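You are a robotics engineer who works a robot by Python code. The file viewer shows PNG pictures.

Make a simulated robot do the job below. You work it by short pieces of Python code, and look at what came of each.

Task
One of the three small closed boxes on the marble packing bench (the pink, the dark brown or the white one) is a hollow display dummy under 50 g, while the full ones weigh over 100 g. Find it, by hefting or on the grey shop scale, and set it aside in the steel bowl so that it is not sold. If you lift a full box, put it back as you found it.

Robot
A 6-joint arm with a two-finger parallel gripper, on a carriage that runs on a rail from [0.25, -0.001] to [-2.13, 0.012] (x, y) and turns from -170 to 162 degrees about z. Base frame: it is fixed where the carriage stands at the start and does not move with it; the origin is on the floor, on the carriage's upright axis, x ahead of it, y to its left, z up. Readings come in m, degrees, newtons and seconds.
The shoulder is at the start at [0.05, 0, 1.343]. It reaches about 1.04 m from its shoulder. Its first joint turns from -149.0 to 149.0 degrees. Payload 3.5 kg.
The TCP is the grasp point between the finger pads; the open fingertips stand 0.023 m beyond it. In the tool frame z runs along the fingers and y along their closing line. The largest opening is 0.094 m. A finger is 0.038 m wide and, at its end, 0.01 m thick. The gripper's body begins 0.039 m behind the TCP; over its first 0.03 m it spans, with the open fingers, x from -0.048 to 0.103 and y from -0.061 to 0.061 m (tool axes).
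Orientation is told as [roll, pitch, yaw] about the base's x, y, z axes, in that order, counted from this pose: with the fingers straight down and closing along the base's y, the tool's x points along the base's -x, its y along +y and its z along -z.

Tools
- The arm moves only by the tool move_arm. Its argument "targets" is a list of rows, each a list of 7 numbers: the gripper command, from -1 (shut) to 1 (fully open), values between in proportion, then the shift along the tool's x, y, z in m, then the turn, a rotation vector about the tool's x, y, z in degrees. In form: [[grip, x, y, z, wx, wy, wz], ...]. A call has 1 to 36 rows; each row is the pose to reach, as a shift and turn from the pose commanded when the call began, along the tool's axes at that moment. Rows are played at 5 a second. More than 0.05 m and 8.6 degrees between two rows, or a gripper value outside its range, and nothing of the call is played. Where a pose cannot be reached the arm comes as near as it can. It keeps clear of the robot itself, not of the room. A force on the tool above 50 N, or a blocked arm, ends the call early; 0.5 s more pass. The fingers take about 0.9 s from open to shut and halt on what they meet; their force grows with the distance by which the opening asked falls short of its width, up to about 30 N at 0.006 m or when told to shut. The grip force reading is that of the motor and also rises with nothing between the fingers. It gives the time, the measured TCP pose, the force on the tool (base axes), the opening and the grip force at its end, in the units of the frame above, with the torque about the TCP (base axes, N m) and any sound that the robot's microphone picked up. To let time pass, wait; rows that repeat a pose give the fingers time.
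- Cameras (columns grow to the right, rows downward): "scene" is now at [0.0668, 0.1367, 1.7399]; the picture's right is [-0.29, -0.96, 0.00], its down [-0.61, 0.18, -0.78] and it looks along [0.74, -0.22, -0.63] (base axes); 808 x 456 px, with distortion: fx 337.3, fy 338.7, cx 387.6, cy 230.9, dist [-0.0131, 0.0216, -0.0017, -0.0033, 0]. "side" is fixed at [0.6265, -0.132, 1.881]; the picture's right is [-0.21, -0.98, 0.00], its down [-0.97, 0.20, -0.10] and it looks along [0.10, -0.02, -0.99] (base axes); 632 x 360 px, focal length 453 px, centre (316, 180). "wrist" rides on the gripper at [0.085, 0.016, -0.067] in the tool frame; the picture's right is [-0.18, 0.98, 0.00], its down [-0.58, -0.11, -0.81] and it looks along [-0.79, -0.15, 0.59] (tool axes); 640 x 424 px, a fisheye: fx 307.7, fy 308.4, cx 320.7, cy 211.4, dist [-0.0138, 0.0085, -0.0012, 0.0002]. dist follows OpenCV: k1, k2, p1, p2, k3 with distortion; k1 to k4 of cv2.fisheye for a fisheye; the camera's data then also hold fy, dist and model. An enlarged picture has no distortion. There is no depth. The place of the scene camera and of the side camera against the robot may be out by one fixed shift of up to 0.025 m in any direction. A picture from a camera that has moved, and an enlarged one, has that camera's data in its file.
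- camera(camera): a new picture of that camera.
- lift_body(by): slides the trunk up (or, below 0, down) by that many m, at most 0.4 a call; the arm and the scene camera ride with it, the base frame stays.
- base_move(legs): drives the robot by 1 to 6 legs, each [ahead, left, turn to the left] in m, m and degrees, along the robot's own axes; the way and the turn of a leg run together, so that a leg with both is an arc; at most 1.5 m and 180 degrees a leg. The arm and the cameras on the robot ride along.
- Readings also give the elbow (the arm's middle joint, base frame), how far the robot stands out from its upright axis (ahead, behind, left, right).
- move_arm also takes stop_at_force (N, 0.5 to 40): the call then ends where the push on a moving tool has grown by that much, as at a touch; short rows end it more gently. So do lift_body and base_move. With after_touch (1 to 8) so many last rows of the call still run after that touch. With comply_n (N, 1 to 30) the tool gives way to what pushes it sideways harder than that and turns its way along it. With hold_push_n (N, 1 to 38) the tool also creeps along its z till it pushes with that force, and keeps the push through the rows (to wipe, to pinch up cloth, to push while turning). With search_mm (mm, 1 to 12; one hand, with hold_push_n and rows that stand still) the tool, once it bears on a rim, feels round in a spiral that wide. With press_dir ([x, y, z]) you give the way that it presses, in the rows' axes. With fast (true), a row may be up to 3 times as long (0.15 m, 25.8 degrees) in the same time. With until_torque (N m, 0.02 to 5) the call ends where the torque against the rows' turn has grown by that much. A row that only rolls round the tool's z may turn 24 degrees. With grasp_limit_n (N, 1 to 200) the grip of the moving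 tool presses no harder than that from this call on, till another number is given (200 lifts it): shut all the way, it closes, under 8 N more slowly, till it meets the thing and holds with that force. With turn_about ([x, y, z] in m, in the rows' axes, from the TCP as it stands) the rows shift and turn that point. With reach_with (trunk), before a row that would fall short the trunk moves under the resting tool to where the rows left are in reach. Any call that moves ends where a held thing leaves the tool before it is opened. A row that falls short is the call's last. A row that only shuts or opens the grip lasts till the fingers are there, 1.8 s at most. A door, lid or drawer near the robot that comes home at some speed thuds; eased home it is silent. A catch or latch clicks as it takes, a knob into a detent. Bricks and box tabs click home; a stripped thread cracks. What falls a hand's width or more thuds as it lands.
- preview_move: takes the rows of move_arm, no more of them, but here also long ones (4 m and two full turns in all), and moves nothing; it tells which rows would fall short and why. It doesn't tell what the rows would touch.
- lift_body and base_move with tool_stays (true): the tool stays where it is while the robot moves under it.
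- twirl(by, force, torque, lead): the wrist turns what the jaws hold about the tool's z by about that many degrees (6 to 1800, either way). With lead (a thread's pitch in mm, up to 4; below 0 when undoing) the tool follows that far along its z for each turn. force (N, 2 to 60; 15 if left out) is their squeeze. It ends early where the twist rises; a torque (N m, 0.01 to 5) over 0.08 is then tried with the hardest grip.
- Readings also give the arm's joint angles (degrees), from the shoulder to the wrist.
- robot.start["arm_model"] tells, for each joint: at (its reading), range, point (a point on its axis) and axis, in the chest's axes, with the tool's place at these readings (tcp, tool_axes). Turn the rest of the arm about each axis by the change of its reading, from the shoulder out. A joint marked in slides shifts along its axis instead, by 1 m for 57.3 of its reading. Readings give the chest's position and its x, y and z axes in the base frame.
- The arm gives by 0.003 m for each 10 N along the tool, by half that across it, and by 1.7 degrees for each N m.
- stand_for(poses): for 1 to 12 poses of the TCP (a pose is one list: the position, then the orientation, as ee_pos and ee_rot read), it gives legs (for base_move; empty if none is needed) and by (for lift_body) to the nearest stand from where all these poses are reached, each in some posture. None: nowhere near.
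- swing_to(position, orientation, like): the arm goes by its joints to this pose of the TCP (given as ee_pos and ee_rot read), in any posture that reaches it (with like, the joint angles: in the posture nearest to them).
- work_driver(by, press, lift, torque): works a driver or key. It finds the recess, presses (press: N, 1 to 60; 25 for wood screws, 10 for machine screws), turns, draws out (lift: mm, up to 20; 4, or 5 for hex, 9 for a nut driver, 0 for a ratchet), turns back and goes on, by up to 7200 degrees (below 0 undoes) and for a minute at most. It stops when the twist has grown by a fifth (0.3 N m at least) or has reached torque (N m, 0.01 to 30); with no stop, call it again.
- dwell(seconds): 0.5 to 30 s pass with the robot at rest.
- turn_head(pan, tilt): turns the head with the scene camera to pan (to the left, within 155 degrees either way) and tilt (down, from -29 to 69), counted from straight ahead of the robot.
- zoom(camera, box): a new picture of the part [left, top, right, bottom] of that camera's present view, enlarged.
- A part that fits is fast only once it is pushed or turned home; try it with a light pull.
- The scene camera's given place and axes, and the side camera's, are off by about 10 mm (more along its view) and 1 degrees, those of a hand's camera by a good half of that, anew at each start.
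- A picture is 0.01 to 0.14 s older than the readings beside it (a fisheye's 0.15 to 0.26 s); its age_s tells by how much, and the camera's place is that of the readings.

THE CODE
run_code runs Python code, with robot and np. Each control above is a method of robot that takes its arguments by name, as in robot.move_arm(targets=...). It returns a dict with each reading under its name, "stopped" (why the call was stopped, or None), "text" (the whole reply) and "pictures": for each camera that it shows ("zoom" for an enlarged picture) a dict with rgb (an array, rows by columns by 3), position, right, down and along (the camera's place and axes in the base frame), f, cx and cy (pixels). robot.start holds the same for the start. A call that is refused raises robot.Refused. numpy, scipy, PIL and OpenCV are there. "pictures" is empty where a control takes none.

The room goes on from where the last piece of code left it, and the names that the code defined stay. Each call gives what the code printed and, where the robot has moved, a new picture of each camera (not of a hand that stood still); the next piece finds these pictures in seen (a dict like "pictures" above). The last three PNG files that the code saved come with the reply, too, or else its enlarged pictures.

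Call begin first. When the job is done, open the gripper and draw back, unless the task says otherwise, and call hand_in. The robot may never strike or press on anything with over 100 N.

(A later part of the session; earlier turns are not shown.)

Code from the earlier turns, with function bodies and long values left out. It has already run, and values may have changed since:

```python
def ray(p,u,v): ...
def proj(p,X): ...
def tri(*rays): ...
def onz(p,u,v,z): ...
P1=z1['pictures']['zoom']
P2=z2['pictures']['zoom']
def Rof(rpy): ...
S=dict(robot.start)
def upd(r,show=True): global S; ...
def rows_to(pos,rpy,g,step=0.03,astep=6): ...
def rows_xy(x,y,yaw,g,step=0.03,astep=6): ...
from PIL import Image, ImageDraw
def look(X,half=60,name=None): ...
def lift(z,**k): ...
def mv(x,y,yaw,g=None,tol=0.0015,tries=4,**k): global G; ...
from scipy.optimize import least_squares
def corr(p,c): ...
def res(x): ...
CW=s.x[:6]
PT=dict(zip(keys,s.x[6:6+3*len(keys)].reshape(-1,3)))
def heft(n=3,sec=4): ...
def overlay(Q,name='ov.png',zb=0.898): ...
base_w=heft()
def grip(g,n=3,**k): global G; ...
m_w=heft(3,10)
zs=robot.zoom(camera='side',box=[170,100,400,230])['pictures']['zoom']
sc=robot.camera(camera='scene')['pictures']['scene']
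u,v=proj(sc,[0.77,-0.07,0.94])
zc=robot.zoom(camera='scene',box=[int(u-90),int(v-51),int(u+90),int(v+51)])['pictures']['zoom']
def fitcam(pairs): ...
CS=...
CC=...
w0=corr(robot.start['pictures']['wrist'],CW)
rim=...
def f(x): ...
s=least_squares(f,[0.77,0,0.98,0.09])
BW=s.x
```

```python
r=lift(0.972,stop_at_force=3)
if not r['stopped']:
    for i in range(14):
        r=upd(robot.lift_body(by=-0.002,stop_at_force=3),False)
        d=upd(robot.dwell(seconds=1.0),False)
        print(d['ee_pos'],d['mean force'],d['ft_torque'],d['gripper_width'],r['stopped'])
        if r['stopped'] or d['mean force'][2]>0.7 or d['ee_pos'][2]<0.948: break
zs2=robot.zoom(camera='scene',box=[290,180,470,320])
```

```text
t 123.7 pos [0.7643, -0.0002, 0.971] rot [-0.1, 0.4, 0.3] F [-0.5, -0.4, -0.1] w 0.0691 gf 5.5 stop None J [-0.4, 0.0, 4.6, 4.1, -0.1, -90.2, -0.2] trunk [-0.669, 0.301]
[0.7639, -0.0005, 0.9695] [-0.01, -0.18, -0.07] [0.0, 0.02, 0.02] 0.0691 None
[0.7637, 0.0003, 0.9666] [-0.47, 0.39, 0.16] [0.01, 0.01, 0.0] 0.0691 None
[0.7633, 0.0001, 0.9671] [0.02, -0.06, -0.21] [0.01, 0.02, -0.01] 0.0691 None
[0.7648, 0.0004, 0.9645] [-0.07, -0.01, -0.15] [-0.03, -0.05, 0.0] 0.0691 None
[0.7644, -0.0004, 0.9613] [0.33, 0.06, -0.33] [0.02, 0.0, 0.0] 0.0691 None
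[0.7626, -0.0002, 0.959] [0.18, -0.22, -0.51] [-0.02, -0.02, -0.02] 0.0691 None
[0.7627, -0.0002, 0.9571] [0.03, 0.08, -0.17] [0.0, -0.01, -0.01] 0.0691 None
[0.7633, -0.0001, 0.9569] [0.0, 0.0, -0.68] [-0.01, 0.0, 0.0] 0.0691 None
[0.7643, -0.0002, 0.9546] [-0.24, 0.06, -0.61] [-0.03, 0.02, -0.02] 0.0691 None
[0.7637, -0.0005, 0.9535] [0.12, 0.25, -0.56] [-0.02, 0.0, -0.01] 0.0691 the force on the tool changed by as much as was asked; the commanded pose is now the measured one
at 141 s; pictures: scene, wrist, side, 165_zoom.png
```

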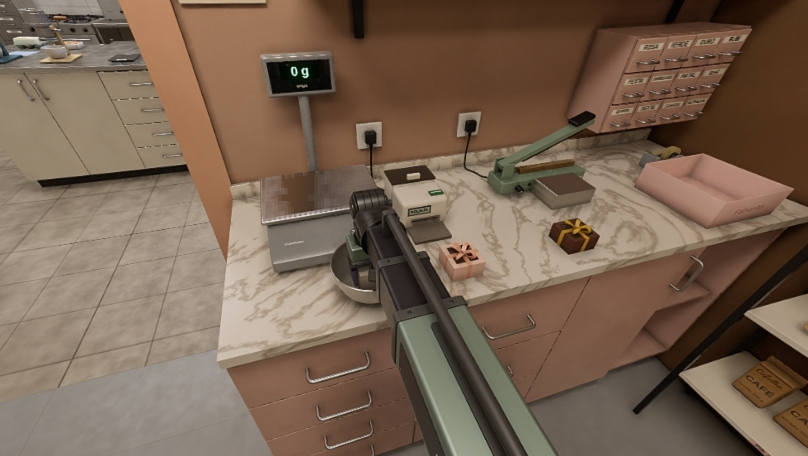

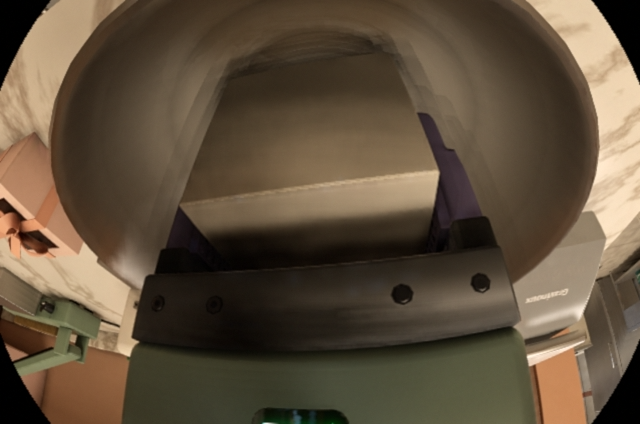

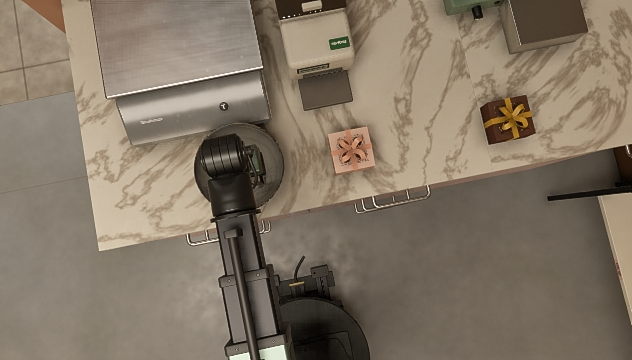

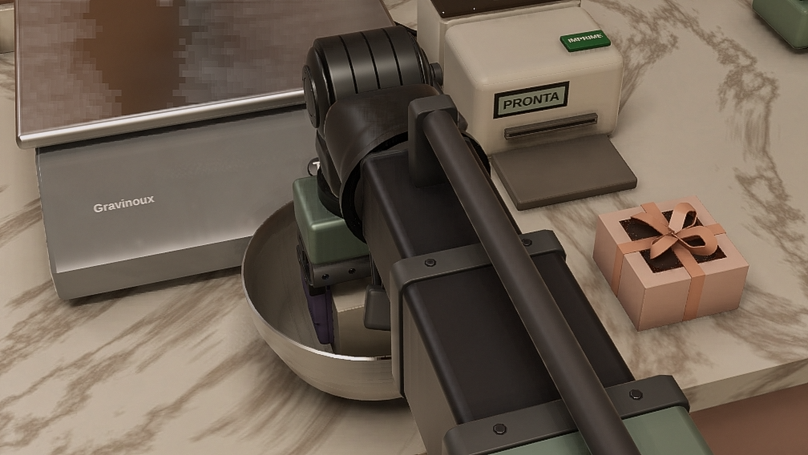

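```python
m=heft(3,10); print(S['text'])
```

```text
Fz [-0.19 -0.18 -0.12] mean [ 0.0267  0.01   -0.1633]
t: 170.7
ee_pos: [0.7637, -0.0005, 0.9535]
ee_rot: [-0.1, 0.3, 0.3]
ft_force: [-0.4, 0.6, 0.0]
mean force: [0.03, -0.06, -0.12]
ft_torque: [0.02, -0.04, -0.01]
gripper_width: 0.0691
grasp_force: 5.4
joint angles: [-0.4, 0.0, 4.6, 4.1, -0.1, -90.2, -0.1]
elbow: [0.6659, 0.0013, 1.1263]
trunk travel left (down, up): [-0.65, 0.32]
robot x, y, heading: [0.1604, -0.003, 0.1]
stands out: [0.649, 2.503, 0.233, 0.218]
chest position: [0.1632, -0.0009, 1.1255]
chest axes: [[1.0, -0.0039, 0.0], [0.0039, 1.0, 0.0], [0.0, 0.0, 1.0]]
head pan, tilt: [-16.6, 39.1]
at 171 s; pictures: scene, wrist, side
```

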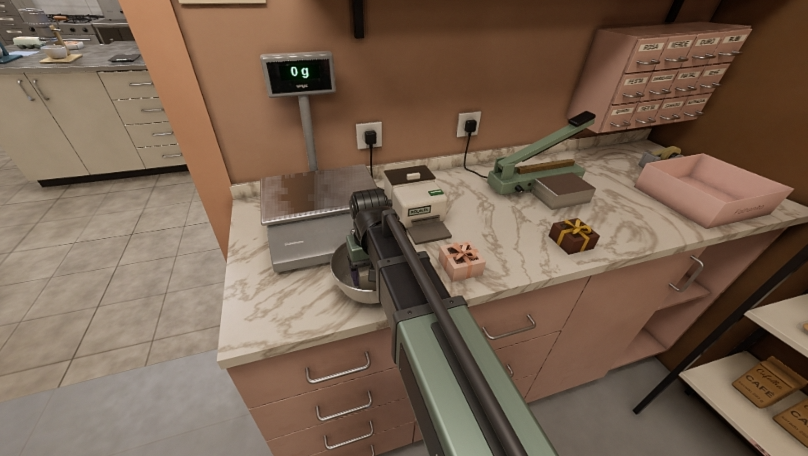

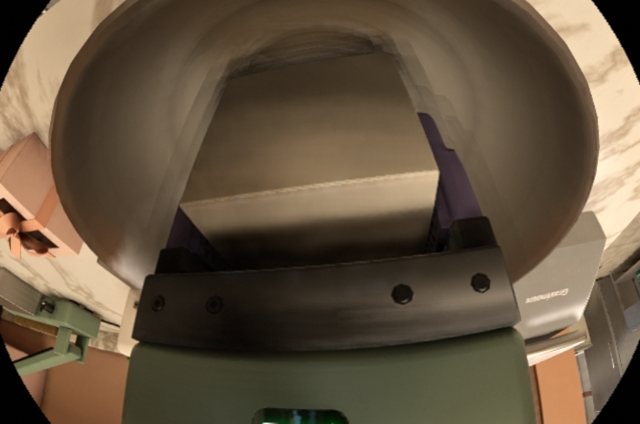

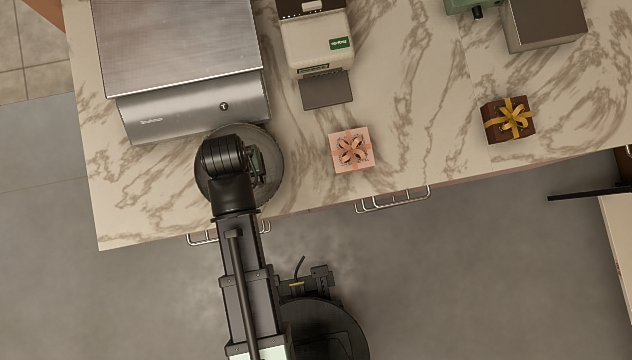

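```python
for i in range(5):
    r=upd(robot.lift_body(by=-0.001,stop_at_force=5),False)
    d=upd(robot.dwell(seconds=3.0),False)
    print(d['ee_pos'],d['mean force'],d['ft_torque'],d['gripper_width'],r['stopped'])
    if r['stopped'] or d['mean force'][2]>0.3: break
```

```text
[0.7632, 0.0002, 0.9522] [-0.02, -0.14, -0.24] [-0.01, -0.02, -0.01] 0.0691 None
[0.7629, -0.0, 0.9509] [0.07, -0.07, -0.22] [0.01, 0.0, -0.01] 0.0691 None
[0.7628, -0.0001, 0.9504] [-0.07, 0.09, -0.29] [0.03, -0.01, 0.02] 0.0691 the force on the tool changed by as much as was asked; the commanded pose is now the measured one
at 182 s; pictures: scene, wrist, side
```

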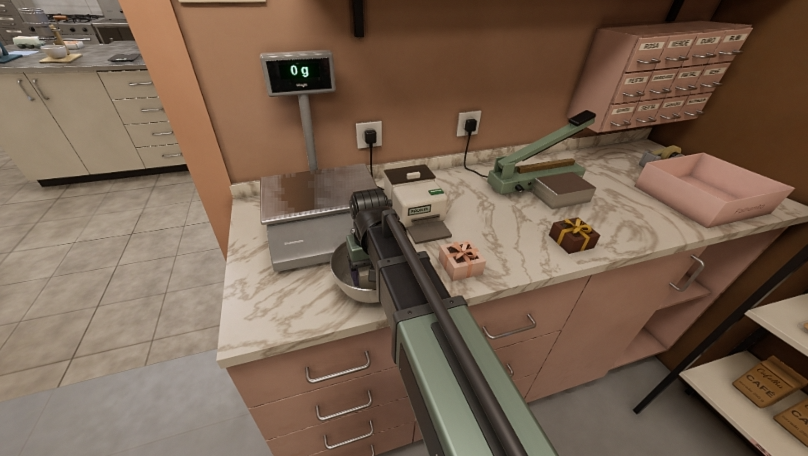

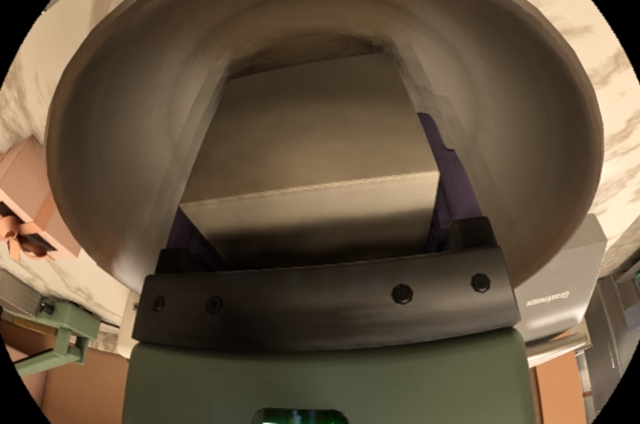

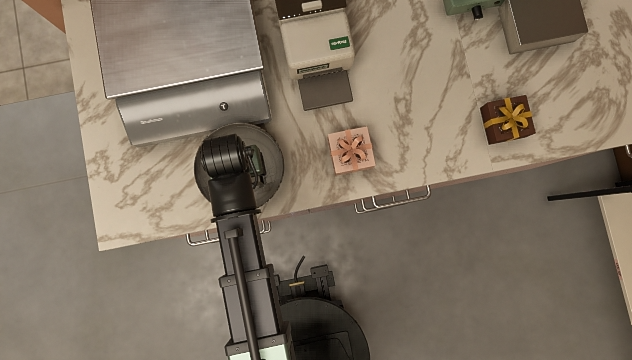

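```python
r=upd(robot.lift_body(by=-0.001,stop_at_force=5),False)
d=upd(robot.dwell(seconds=3.0),False)
print(d['ee_pos'],d['mean force'],d['ft_torque'],d['gripper_width'],r['stopped'])
r=grip(0.85,3);print(r['text'])
```

```text
[0.7641, -0.0002, 0.9505] [-0.09, -0.04, -0.08] [-0.03, 0.0, -0.02] 0.0691 the force on the tool changed by as much as was asked; the commanded pose is now the measured one
t 187.5 pos [0.7648, -0.0004, 0.9508] rot [-0.1, 0.4, 0.3] F [-0.2, 0.0, 0.3] w 0.0872 gf 0.0 stop None J [-0.4, 0.0, 4.6, 4.1, -0.1, -90.3, -0.2] trunk [-0.648, 0.322]
t: 187.5
ee_pos: [0.7648, -0.0004, 0.9508]
ee_rot: [-0.1, 0.4, 0.3]
ft_force: [-0.2, 0.0, 0.3]
mean force: [0.05, -0.05, -0.12]
ft_torque: [-0.02, -0.01, 0.03]
gripper_width: 0.0872
grasp_force: 0.0
joint angles: [-0.4, 0.0, 4.6, 4.1, -0.1, -90.3, -0.2]
elbow: [0.664, 0.0004, 1.1266]
joints allow a turn about the tool's z of: [170.0, -170.0]
trunk travel left (down, up): [-0.648, 0.322]
robot x, y, heading: [0.1604, -0.003, 0.1]
stands out: [0.65, 2.503, 0.233, 0.219]
chest position: [0.1613, -0.0012, 1.1217]
chest axes: [[1.0, -0.0039, -0.0001], [0.0039, 1.0, 0.0], [0.0001, 0.0, 1.0]]
head pan, tilt: [-16.6, 39.1]
at 188 s; pictures: scene, wrist, side
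```

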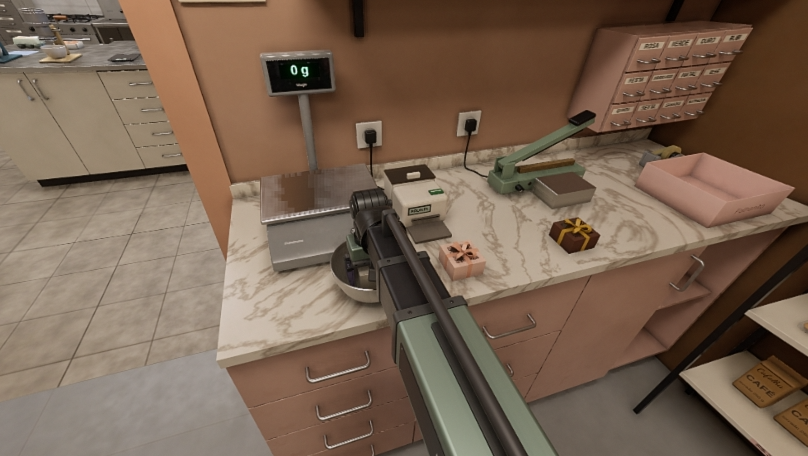

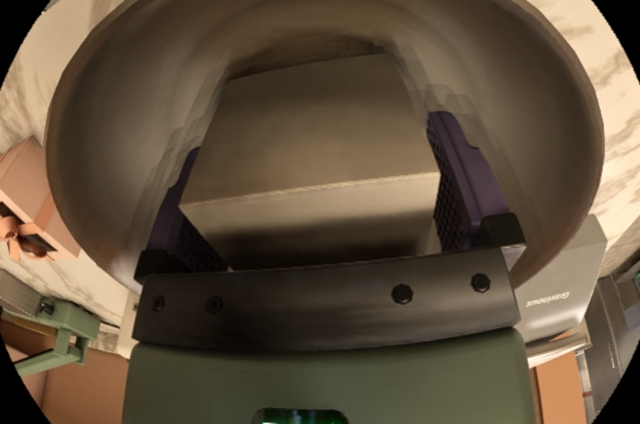

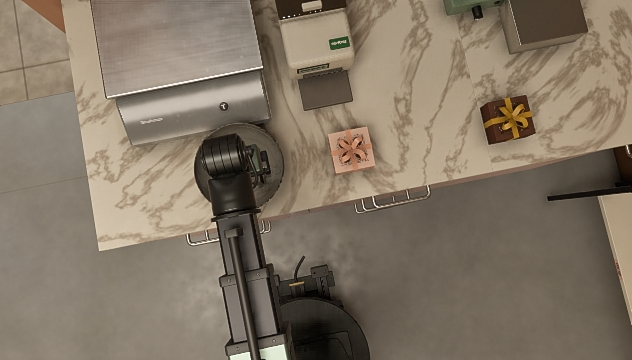

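```python
r=lift(1.04,stop_at_force=5)
if not r['stopped']:
    lift(1.17)
    grip(1,2)
    mv(0.64,-0.12,0,tol=0.01)
    b2=heft(2,10)
    a=robot.zoom(camera='side',box=[170,40,560,260])
    sc=robot.camera(camera='scene')['pictures']['scene'];u,v=proj(sc,[0.76,0.0,0.94])
    b=robot.zoom(camera='scene',box=[int(u-90),int(v-60),int(u+90),int(v+50)])
```

```text
t 193.6 pos [0.7635, -0.0001, 1.0387] rot [-0.1, 0.4, 0.3] F [0.2, -0.2, -0.3] w 0.0872 gf 0.0 stop None J [-0.4, 0.0, 4.6, 4.1, -0.1, -90.2, -0.2] trunk [-0.737, 0.233]
t 195.6 pos [0.7642, 0.0002, 1.1714] rot [-0.1, 0.3, 0.3] F [-0.2, -0.4, 0.2] w 0.0872 gf 0.0 stop None J [-0.4, 0.0, 4.6, 4.1, -0.1, -90.2, -0.2] trunk [-0.868, 0.102]
t 196.6 pos [0.7642, 0.0002, 1.1714] rot [-0.1, 0.3, 0.3] F [-0.5, 0.1, -0.1] w 0.094 gf 0.1 stop None J [-0.4, 0.0, 4.6, 4.1, -0.1, -90.2, -0.2] trunk [-0.868, 0.102]
t 197.8 pos [0.6963, -0.0657, 1.1719] rot [-0.2, 0.2, 0.4] F [0.3, -0.1, 0.3] w 0.094 gf 0.0 stop None J [7.4, 0.0, 2.8, 2.3, -0.1, -90.2, -8.0] trunk [-0.868, 0.102]
[]
t 199.0 pos [0.6391, -0.1193, 1.1709] rot [-0.2, 0.3, -0.2] F [-0.4, 0.5, 0.3] w 0.094 gf 0.0 stop None J [15.2, 0.0, 1.5, 1.0, -0.1, -90.2, -15.3] trunk [-0.868, 0.102]
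Fz [0.02 0.01] mean [-0.05  -0.02   0.015]
at 219 s; pictures: scene, wrist, side, 189_zoom.png, 191_zoom.png
```

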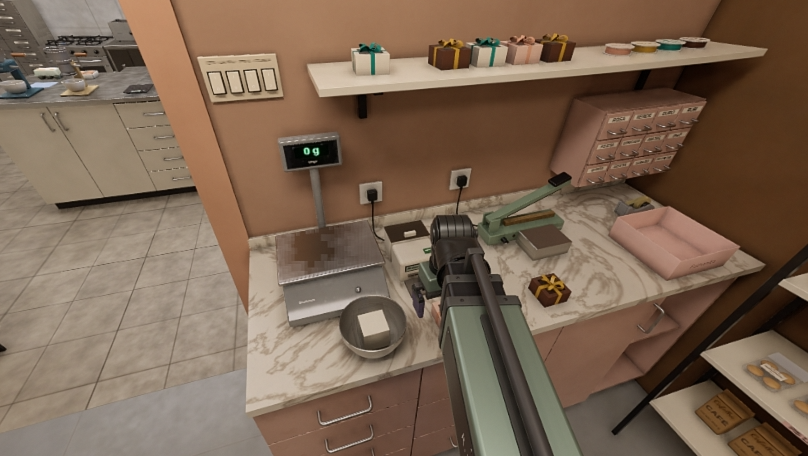

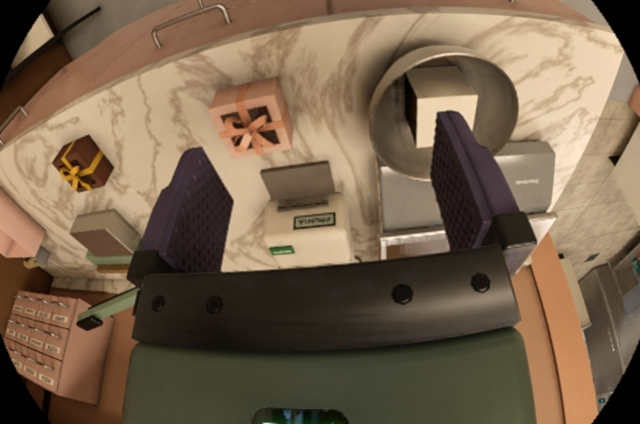

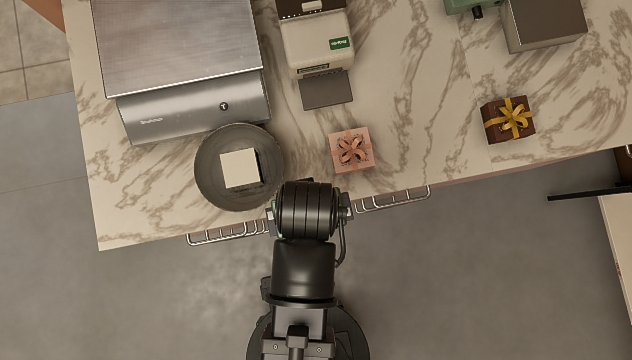

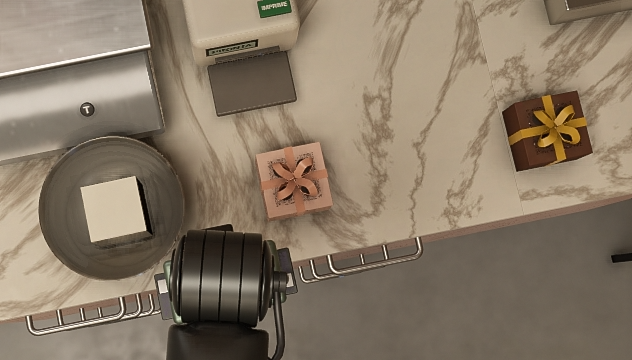

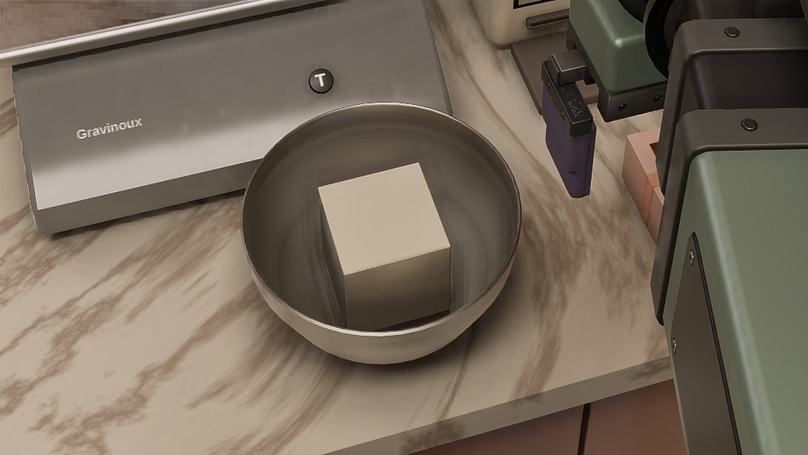

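Request:
hand_in()

```text
Handed in.
```

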